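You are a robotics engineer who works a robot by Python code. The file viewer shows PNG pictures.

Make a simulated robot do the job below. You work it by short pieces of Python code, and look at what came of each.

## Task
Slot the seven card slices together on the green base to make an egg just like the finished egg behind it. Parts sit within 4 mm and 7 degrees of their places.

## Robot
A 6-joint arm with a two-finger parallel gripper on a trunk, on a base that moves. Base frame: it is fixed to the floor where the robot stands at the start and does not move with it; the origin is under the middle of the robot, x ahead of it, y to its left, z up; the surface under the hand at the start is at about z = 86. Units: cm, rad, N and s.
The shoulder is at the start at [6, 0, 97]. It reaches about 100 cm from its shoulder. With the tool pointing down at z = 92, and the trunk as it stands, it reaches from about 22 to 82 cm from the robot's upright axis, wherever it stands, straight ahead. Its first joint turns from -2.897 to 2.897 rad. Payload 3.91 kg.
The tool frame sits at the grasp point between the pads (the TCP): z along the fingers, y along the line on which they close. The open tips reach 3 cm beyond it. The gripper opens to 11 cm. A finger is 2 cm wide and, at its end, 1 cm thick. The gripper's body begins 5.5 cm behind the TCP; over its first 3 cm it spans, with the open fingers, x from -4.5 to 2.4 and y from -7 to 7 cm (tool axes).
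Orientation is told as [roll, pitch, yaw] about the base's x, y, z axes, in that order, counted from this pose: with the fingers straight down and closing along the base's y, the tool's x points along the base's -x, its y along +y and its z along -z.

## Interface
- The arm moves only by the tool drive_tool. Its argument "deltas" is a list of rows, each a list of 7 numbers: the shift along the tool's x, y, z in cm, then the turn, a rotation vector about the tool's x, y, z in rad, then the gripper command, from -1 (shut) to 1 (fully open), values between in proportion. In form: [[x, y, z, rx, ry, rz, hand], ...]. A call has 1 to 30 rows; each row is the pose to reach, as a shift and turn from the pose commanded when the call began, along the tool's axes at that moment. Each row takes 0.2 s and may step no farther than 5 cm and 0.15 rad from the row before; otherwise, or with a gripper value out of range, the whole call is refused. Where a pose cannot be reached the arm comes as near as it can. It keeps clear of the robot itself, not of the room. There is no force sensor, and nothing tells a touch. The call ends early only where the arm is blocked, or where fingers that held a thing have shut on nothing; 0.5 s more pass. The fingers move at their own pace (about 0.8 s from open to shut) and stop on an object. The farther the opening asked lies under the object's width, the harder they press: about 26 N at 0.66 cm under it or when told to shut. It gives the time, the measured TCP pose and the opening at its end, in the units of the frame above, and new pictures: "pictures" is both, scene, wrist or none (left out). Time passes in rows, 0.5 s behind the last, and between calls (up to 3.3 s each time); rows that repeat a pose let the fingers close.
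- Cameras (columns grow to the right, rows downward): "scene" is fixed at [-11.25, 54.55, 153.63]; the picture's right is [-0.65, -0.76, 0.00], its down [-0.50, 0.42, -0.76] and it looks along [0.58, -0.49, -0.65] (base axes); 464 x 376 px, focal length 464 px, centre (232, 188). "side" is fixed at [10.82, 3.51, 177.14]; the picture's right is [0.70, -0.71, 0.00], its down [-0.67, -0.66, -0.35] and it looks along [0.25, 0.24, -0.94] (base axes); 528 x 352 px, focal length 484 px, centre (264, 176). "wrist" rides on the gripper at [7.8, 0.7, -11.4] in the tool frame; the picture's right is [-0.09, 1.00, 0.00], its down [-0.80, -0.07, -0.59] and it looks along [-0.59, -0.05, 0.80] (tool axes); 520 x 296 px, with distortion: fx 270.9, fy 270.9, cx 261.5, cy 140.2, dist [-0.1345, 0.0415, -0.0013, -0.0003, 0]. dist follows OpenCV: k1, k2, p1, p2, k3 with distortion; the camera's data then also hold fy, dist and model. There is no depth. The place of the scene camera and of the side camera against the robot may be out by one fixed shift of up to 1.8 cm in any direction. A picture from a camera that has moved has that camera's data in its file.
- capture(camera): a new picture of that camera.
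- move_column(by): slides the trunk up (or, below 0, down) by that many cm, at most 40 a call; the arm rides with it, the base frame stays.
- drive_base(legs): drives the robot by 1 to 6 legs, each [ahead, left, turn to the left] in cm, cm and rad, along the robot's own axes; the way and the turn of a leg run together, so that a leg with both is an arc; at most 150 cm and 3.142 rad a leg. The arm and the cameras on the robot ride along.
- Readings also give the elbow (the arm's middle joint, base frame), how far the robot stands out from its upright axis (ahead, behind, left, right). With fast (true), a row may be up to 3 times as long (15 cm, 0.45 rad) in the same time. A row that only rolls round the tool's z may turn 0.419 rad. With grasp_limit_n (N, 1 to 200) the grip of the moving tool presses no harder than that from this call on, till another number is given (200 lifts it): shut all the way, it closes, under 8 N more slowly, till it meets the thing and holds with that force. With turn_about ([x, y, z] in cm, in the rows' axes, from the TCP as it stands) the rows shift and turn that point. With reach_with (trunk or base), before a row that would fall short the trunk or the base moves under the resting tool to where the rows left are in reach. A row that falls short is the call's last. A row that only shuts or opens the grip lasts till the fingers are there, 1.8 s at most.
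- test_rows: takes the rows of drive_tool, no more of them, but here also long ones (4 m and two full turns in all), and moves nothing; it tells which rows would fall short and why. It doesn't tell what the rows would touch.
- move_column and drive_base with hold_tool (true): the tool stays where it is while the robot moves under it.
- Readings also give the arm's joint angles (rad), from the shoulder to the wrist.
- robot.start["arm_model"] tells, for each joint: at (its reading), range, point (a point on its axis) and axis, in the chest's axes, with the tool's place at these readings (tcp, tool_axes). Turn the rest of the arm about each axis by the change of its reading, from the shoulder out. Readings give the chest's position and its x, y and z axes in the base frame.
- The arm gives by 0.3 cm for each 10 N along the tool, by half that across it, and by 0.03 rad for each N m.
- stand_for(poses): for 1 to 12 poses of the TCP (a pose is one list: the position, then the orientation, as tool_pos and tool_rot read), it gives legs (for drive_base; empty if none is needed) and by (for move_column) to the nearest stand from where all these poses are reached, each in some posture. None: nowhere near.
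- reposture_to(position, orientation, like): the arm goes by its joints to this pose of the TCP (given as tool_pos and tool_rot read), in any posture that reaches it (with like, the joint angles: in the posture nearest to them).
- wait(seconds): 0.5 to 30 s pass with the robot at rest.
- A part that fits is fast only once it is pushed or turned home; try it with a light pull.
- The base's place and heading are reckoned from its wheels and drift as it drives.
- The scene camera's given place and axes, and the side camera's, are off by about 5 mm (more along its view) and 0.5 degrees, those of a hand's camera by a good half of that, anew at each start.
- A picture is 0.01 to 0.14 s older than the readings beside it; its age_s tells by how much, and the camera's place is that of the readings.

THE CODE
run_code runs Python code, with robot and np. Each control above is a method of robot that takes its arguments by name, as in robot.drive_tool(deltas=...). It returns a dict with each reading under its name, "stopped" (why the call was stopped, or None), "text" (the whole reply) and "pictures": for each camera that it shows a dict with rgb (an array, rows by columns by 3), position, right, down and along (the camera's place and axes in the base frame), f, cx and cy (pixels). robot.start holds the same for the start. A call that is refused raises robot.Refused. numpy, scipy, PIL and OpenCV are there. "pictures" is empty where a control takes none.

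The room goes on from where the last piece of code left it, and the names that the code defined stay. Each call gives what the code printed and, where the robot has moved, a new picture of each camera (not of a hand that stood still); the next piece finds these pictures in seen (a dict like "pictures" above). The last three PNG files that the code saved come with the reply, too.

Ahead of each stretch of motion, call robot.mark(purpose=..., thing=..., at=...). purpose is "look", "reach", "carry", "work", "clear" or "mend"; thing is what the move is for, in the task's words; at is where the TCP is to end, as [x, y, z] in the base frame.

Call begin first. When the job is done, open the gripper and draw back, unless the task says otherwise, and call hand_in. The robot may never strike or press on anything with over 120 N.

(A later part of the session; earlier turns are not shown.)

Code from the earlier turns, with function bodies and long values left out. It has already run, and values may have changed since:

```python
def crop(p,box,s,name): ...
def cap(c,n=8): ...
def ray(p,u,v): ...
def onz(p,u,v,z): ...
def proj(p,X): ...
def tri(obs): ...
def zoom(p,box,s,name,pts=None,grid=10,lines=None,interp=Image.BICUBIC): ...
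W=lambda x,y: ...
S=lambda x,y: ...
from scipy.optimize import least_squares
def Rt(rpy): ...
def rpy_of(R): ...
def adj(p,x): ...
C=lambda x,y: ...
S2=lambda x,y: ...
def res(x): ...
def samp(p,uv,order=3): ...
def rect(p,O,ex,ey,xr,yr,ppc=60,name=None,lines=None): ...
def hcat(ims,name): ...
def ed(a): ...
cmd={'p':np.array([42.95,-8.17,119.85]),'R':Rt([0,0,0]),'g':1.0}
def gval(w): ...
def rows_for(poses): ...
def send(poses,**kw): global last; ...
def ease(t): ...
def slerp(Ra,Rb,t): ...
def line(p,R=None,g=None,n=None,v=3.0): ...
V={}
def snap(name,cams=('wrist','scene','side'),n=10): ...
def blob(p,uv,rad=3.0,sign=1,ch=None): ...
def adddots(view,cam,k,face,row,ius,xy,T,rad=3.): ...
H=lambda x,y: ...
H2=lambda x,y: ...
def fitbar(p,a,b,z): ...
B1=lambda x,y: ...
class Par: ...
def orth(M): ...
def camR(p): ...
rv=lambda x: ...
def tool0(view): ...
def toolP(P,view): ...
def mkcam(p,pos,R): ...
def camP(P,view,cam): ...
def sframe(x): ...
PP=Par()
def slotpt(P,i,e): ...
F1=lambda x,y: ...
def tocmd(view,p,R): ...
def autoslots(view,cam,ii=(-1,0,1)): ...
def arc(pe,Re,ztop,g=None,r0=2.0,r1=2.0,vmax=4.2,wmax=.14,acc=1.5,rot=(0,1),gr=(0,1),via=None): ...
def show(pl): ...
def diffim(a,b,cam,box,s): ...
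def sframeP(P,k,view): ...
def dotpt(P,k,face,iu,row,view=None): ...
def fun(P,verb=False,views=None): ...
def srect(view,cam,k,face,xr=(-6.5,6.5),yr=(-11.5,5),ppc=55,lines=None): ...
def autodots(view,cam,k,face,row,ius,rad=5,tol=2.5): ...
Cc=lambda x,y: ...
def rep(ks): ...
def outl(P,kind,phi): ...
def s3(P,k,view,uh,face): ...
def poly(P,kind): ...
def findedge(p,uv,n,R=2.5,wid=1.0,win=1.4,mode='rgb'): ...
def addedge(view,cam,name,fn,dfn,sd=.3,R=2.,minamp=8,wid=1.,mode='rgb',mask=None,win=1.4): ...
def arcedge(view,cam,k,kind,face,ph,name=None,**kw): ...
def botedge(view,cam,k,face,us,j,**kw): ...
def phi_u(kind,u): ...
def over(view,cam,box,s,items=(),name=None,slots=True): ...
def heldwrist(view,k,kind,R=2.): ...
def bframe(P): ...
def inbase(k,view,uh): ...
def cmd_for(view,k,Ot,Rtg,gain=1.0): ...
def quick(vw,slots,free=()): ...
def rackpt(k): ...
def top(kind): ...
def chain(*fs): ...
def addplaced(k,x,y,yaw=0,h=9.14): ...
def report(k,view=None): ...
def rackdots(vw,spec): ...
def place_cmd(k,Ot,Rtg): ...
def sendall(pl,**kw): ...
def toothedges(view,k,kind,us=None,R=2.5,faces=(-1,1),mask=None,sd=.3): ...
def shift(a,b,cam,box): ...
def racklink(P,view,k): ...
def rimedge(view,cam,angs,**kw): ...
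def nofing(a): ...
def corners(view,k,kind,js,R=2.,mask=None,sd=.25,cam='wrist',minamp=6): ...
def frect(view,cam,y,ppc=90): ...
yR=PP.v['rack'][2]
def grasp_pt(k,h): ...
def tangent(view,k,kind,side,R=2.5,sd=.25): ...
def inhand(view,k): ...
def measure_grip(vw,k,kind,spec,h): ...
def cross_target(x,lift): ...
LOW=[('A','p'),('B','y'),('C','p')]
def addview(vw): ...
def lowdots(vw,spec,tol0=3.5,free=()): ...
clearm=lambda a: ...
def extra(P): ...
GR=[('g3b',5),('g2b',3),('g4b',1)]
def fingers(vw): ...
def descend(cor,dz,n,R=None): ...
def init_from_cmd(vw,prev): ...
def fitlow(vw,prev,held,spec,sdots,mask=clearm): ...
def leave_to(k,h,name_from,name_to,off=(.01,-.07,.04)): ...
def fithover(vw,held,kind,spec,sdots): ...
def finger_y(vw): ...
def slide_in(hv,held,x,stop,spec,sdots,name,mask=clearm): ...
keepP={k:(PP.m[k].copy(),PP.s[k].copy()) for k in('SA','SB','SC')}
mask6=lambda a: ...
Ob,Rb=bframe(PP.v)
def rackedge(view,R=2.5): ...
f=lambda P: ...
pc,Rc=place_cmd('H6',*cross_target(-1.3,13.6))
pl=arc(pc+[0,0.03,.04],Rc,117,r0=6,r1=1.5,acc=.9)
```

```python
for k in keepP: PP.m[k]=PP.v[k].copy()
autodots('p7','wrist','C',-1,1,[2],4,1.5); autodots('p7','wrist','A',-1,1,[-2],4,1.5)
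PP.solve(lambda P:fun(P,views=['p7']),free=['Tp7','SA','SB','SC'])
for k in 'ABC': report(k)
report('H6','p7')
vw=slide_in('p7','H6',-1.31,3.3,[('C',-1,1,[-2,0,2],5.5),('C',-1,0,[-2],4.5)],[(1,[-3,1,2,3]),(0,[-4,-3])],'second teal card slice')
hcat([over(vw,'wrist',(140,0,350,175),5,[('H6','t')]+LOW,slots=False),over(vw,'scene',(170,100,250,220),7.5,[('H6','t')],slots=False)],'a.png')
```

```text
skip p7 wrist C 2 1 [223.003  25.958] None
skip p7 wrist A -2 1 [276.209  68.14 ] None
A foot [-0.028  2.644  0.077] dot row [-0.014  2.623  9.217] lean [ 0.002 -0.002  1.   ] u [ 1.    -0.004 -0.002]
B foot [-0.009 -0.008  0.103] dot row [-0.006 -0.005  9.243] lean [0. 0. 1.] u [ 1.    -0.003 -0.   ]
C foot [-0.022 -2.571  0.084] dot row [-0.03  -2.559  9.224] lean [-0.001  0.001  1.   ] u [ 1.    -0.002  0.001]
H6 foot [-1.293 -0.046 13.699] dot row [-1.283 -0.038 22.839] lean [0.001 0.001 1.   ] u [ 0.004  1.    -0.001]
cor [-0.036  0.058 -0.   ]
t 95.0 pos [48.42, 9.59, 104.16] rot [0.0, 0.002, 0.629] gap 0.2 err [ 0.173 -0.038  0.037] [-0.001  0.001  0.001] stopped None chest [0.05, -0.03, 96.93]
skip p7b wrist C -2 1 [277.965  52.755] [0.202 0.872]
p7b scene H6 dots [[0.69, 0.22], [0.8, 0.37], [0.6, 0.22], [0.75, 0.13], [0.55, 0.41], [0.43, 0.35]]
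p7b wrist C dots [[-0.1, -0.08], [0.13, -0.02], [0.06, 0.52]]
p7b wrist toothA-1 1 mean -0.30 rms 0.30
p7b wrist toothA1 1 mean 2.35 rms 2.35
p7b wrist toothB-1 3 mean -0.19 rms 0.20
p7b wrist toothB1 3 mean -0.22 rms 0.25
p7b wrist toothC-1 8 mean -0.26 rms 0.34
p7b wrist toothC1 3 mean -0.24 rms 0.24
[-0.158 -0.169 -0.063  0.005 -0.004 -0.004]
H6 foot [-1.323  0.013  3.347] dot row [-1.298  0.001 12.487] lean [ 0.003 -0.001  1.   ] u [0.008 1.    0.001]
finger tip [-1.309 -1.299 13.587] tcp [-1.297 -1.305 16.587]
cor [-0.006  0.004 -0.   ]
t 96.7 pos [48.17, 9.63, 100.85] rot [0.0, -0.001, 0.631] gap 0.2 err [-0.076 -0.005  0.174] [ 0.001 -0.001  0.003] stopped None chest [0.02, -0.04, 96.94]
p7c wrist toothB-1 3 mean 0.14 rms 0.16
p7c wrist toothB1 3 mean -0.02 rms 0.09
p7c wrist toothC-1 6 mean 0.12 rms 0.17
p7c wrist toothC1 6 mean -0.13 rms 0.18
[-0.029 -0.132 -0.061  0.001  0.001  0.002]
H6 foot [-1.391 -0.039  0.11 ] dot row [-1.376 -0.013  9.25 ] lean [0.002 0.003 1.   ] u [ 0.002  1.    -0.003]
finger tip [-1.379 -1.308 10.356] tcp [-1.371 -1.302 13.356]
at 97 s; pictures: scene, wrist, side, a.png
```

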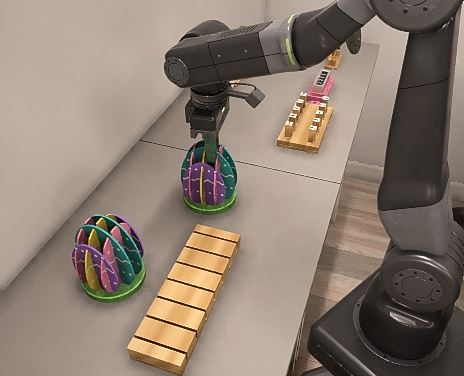

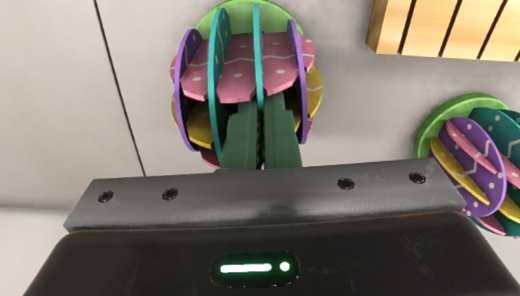

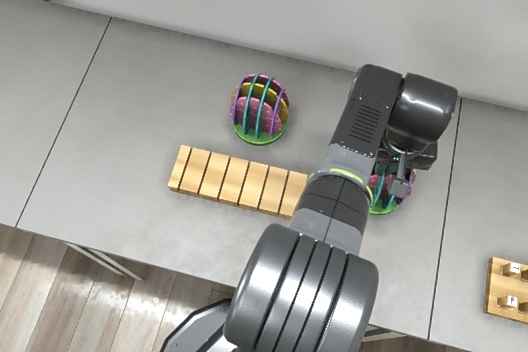

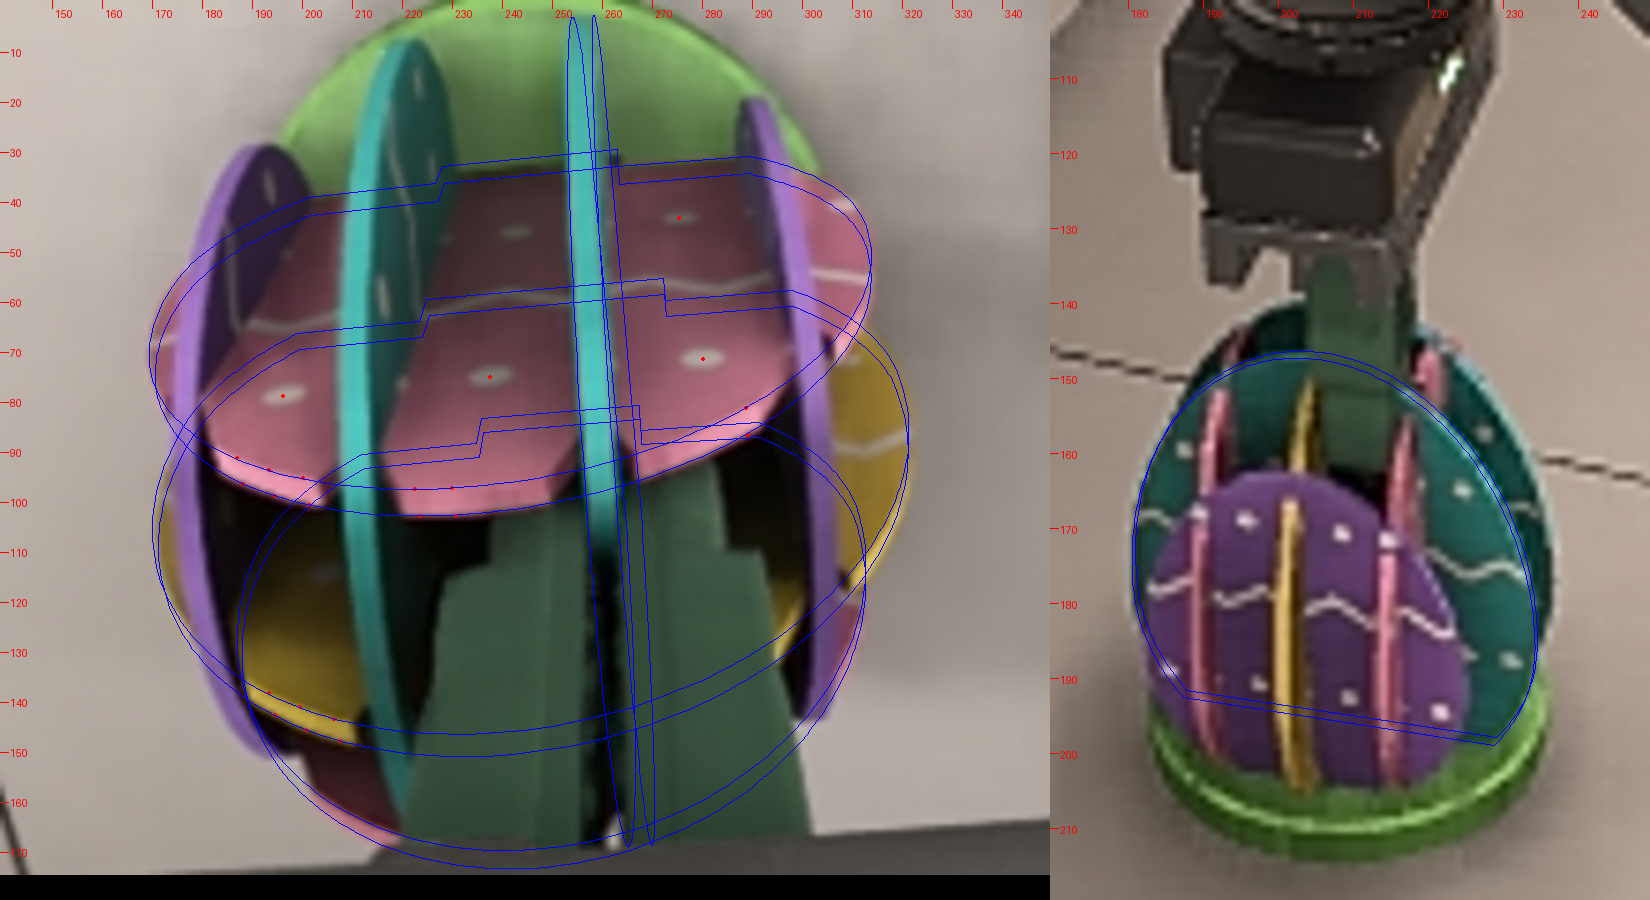

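```python
pe=np.array([42.,-3.,113.])
robot.mark(purpose='clear',thing='finished egg',at=[float(x) for x in pe])
p1=cmd['p']+[0,0,.12]
send([(p1,cmd['R'],-1),(p1,cmd['R'],gval(1.1))]); assert last['finger_gap']>.8
pl=arc(pe,Rt([0,0,.63]),113,g=1.0,r0=4.5,acc=1.0,gr=(.02,.9)); show(pl)
sendall(pl); v=snap('end'); addview('end')
addplaced('G',-1.32,0.0,np.pi/2,9.22)
ALL=LOW+[('D','v'),('E','t'),('G','t'),('F','v')]
c=camP(PP.v,'end','wrist'); u=proj(c,PP.v['base'][:3]+[0,0,6]).astype(int); print(u)
bx=(u[0]-70,max(0,u[1]-65),u[0]+70,u[1]+65)
hcat([zoom(V['end']['wrist'],bx,6,None),over('end','wrist',bx,6,ALL,slots=False)],'a.png')
hcat([zoom(V['end']['scene'],(60,125,250,315),5,None),over('end','scene',(170,125,250,220),10,ALL,slots=False)],'b.png')
hcat([zoom(V['end']['side'],(215,60,425,225),4.5,None),over('end','side',(340,135,425,220),9,ALL,slots=False)],'c.png')
```

```text
t 97.6 pos [48.25, 9.59, 100.7] rot [0.0, 0.002, 0.629] gap 1.13 err [ 0.004 -0.045 -0.096] [-0.001  0.001  0.001] stopped None chest [0.05, -0.03, 96.92]
[ 48.246   9.635 101.451] 0.628 1.1
[ 48.246   9.635 102.99 ] 0.628 1.1
[ 48.246   9.635 105.439] 0.628 1.1
[ 48.243   9.629 108.794] 0.628 1.1
[ 47.422   7.968 112.116] 0.629 2.36
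[ 45.869   4.827 112.986] 0.629 5.16
[ 44.535   2.127 113.   ] 0.629 7.56
[ 43.481  -0.004 113.   ] 0.63 9.46
[ 42.709  -1.566 113.   ] 0.63 10.85
[ 42.219  -2.556 113.   ] 0.63 11.0
[ 42.  -3. 113.] 0.63 11.0
t 100.5 pos [42.19, -3.03, 112.93] rot [0.001, 0.001, 0.631] gap 10.88 err [ 0.19 -0.03 -0.07] [0.    0.001 0.001] stopped None chest [0.01, -0.07, 96.93]
[307 129]
at 101 s; pictures: scene, wrist, side, a.png, b.png, c.png
```

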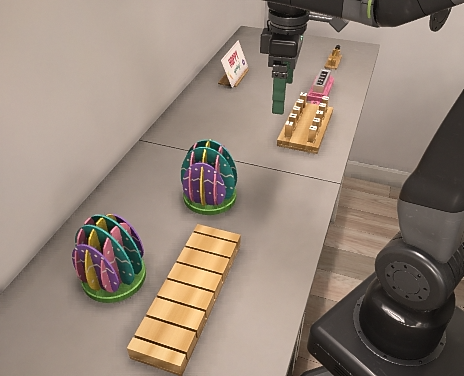

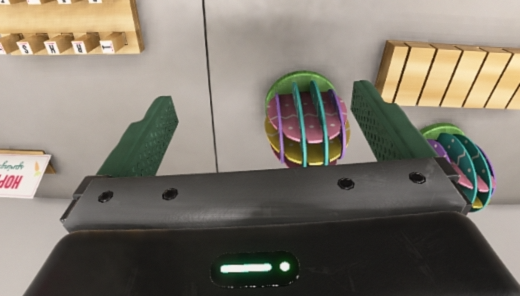

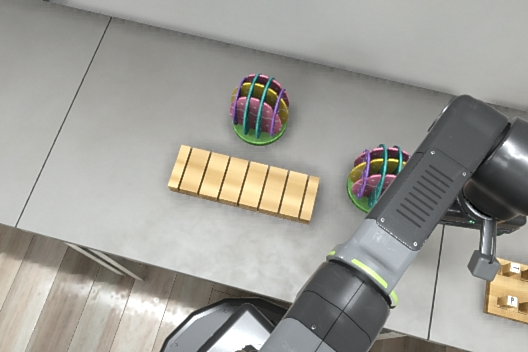

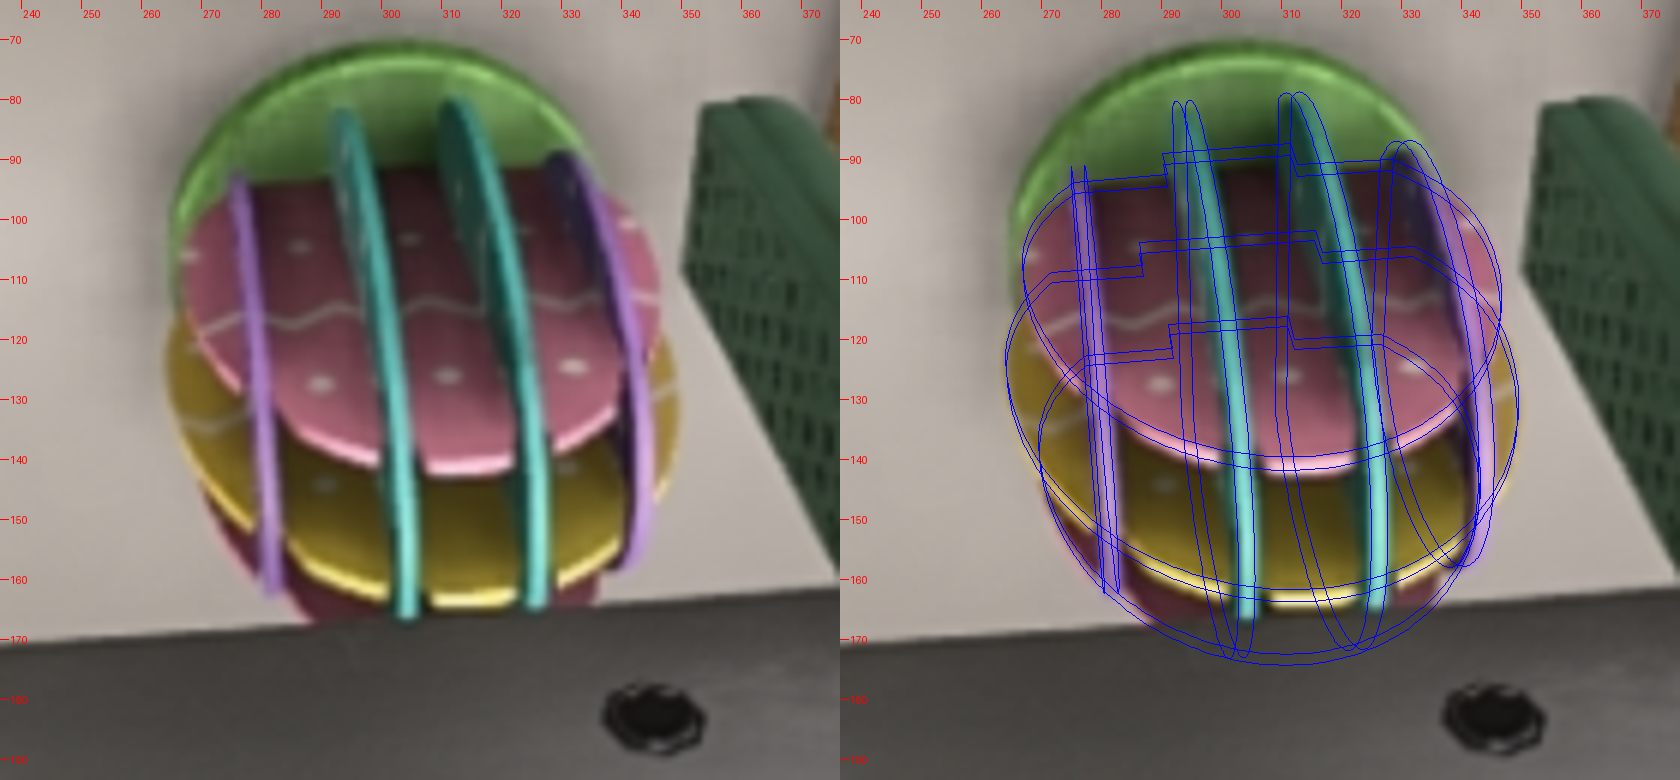

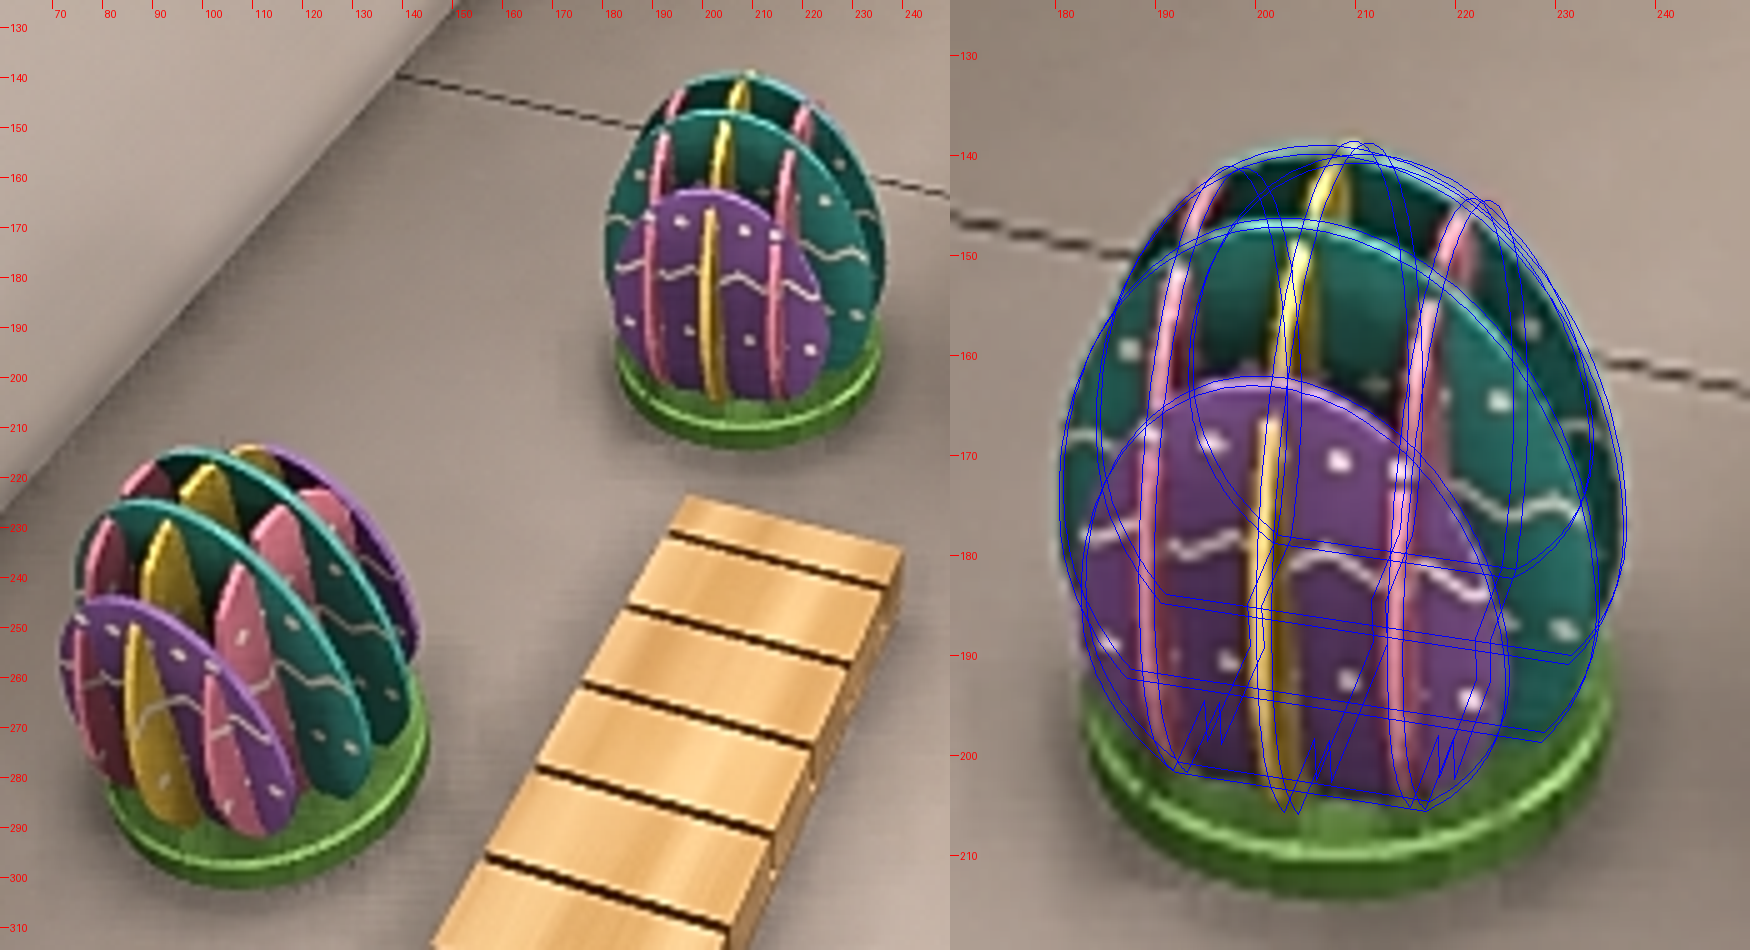

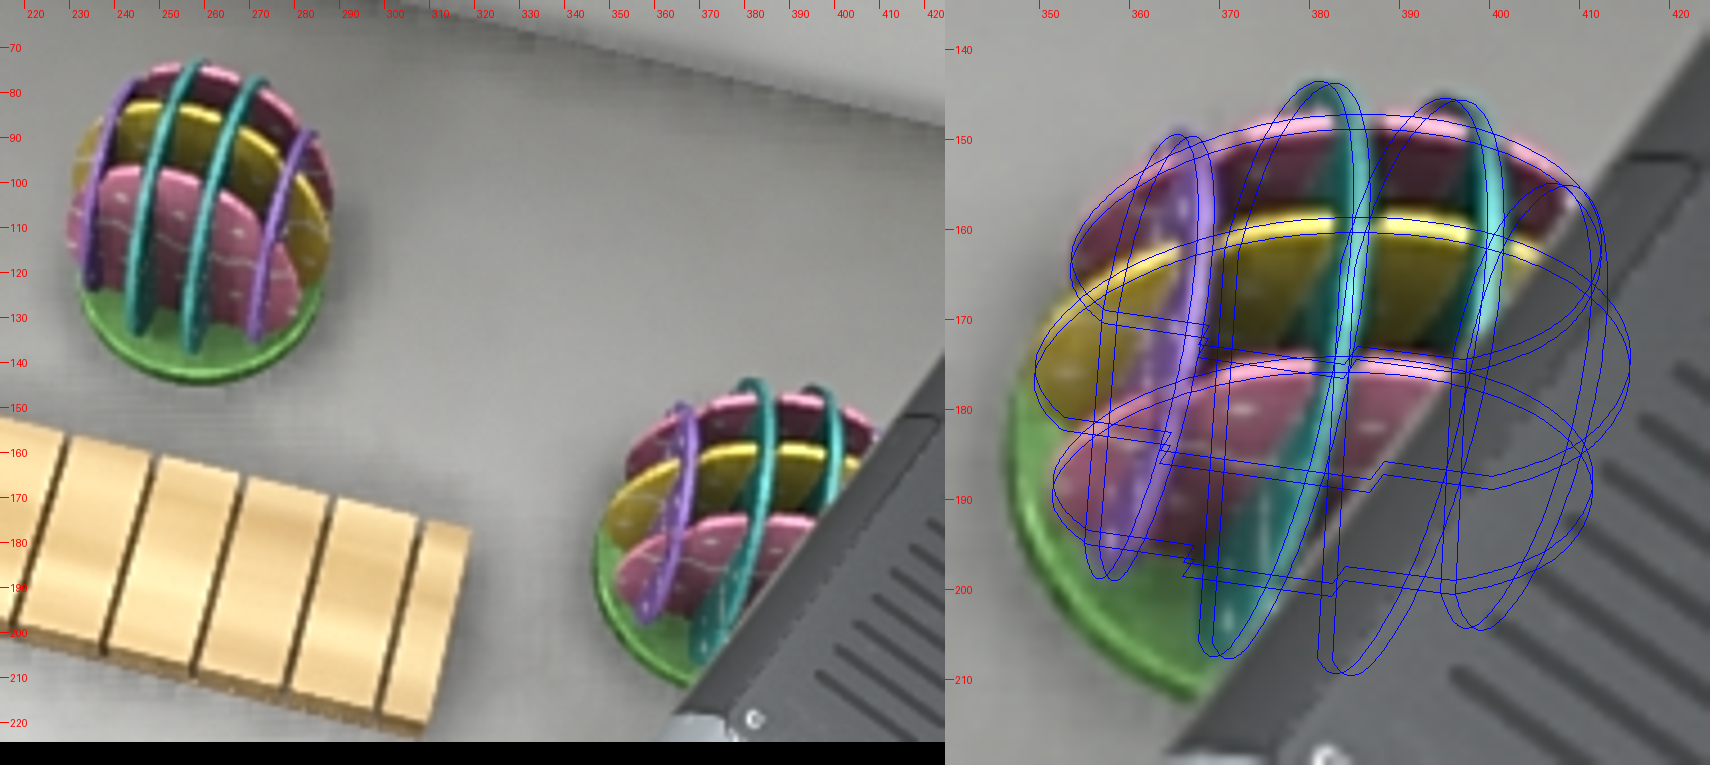

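```python
P=PP.v; Ob,Rb=bframe(P)
loc=lambda k,uh,f:(s3(P,k,None,uh,f)-Ob)@Rb
a_=np.linspace(0,2*np.pi,100); rim=np.stack([P['rim'][0]*np.cos(a_),P['rim'][0]*np.sin(a_),0*a_+P['rim'][1]],1)
cs,cd,cw=camP(P,'start','scene'),camP(P,'start','side'),camP(P,'c1','wrist')
E1=lambda x,y:(60+x/10-.5,200+y/10-.5); E2=lambda x,y:(215+x/11-.5,62+y/11-.5)
obs=[(cs,'F',[1.3,0],1,E1(226,511)),(cs,'F',[-1.3,0],1,E1(356,558)),(cs,'F',[-3.9,-5.76],1,E1(552,831)),(cs,'G',[-3.9,0],1,E1(584,497)),(cs,'G',[-5.2,-5.76],1,E1(702,743)),(cs,'E',[-3.9,0],1,E1(672,389)),
     (cd,'C',[-2.6,0],-1,E2(296,461)),(cd,'C',[0,0],-1,E2(438,501)),(cd,'C',[2.6,0],-1,E2(583,545)),(cw,'C',[2.6,0],-1,H(1616,177)),(cw,'D',[-3.9,-5.76],-1,H(1435,100))]
W_=lambda x,q:x[:3]+q@rv([0,0,x[3]]).T
f=lambda x:np.concatenate([proj(c,W_(x,loc(k,uh,fc)))+P['pp']-uv for c,k,uh,fc,uv in obs])
o=least_squares(f,[44,37,Ob[2],-1.]); print('model egg base top',o.x,'ours',Ob,'residual px',o.fun.round(1))
L=[rim]+[loc(k,poly(P,kd),0) for k,kd in ALL]
hcat([zoom(V['start']['scene'],(60,200,160,315),8,None,lines=[proj(cs,W_(o.x,q))+P['pp'] for q in L]),zoom(V['end']['scene'],(165,115,255,230),8,None,lines=[proj(cs,Ob+q@Rb.T)+P['pp'] for q in L])],'a.png')
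hcat([diffim('end','start','scene',(0,0,464,376),2),diffim('end','start','side',(0,0,528,352),1.7)],'b.png')
```

```text
model egg base top [44.362 36.34  87.454 -1.118] ours [50.031  9.223 87.444] residual px [ 0.   0.   0.2  0.1 -0.   0.1 -0.  -0.1  0.   0.  -0.1  0.1  0.2 -0.2
  0.3  0.1  0.1 -0.   0.1 -0.2  0.   0.1]
at 101 s; pictures: a.png, b.png
```

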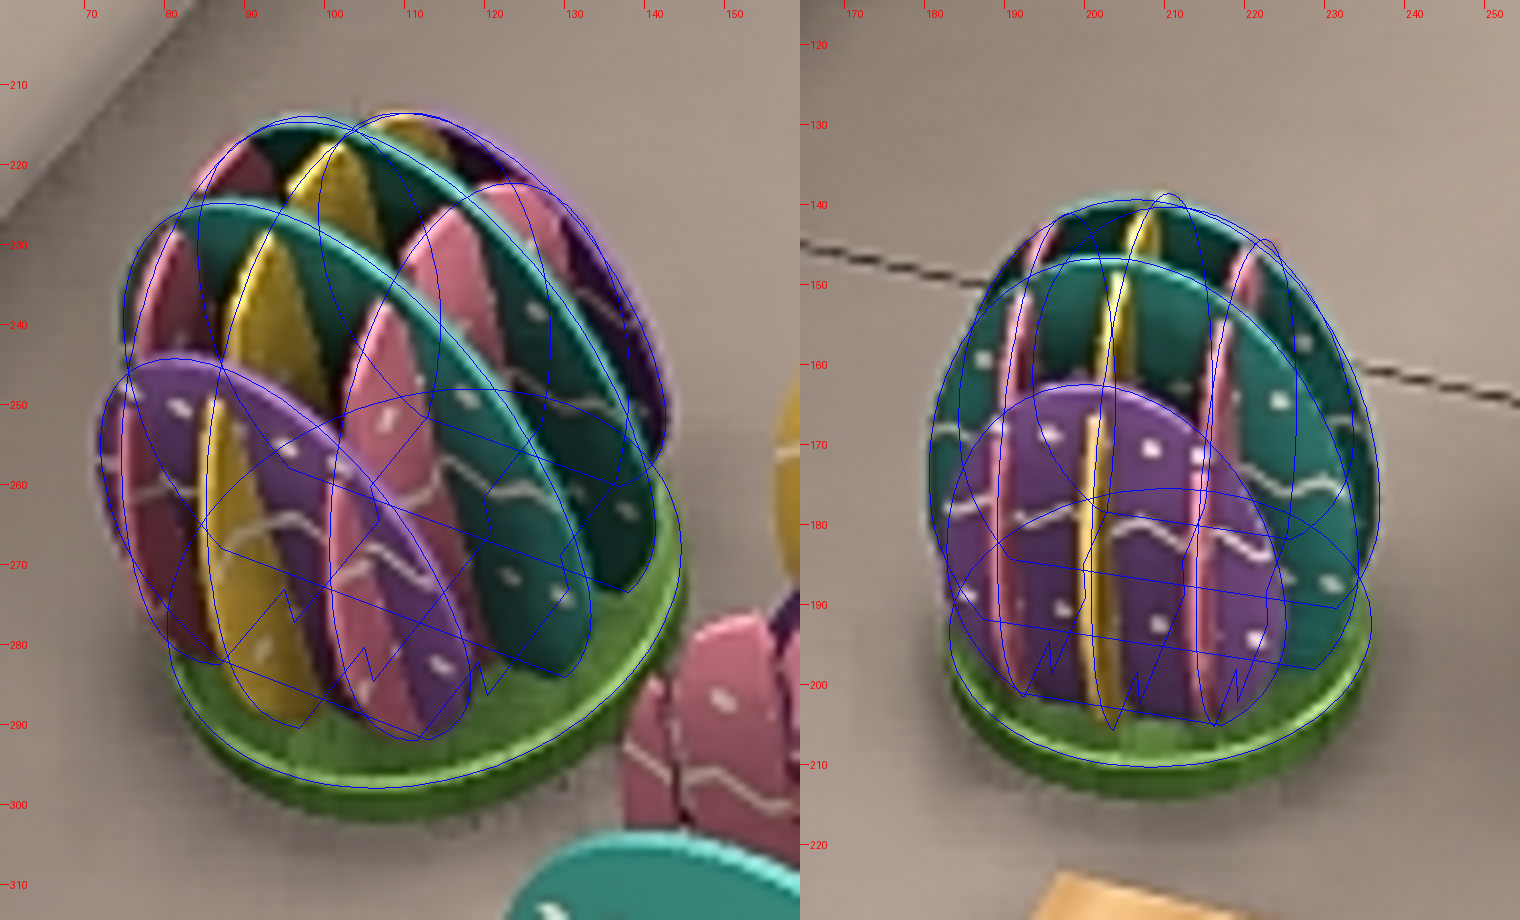

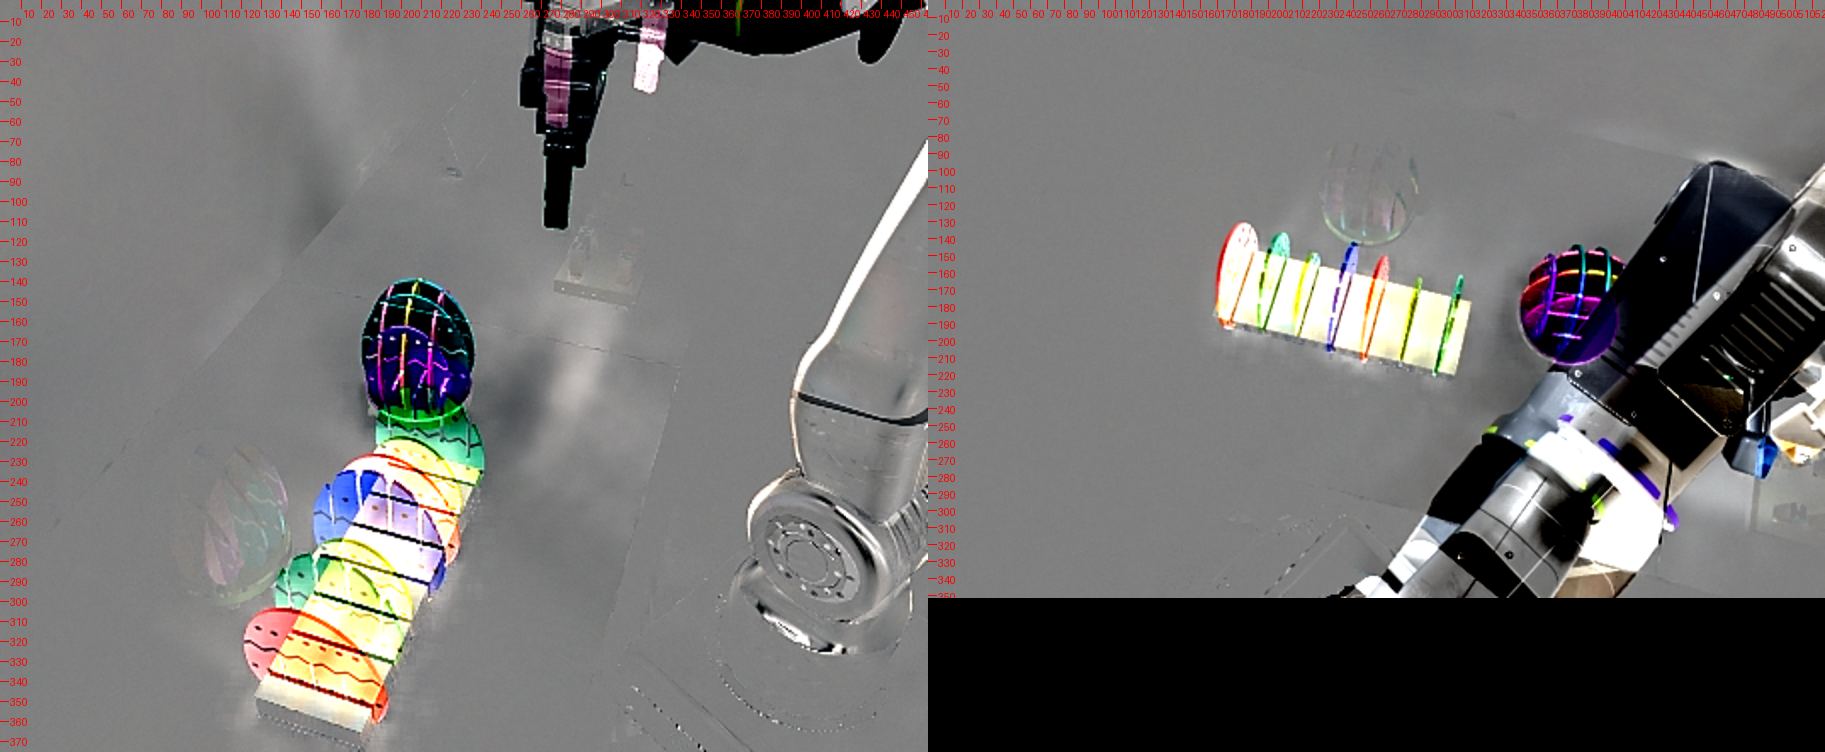

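Request:
hand_in()

```text
Handed in.
```

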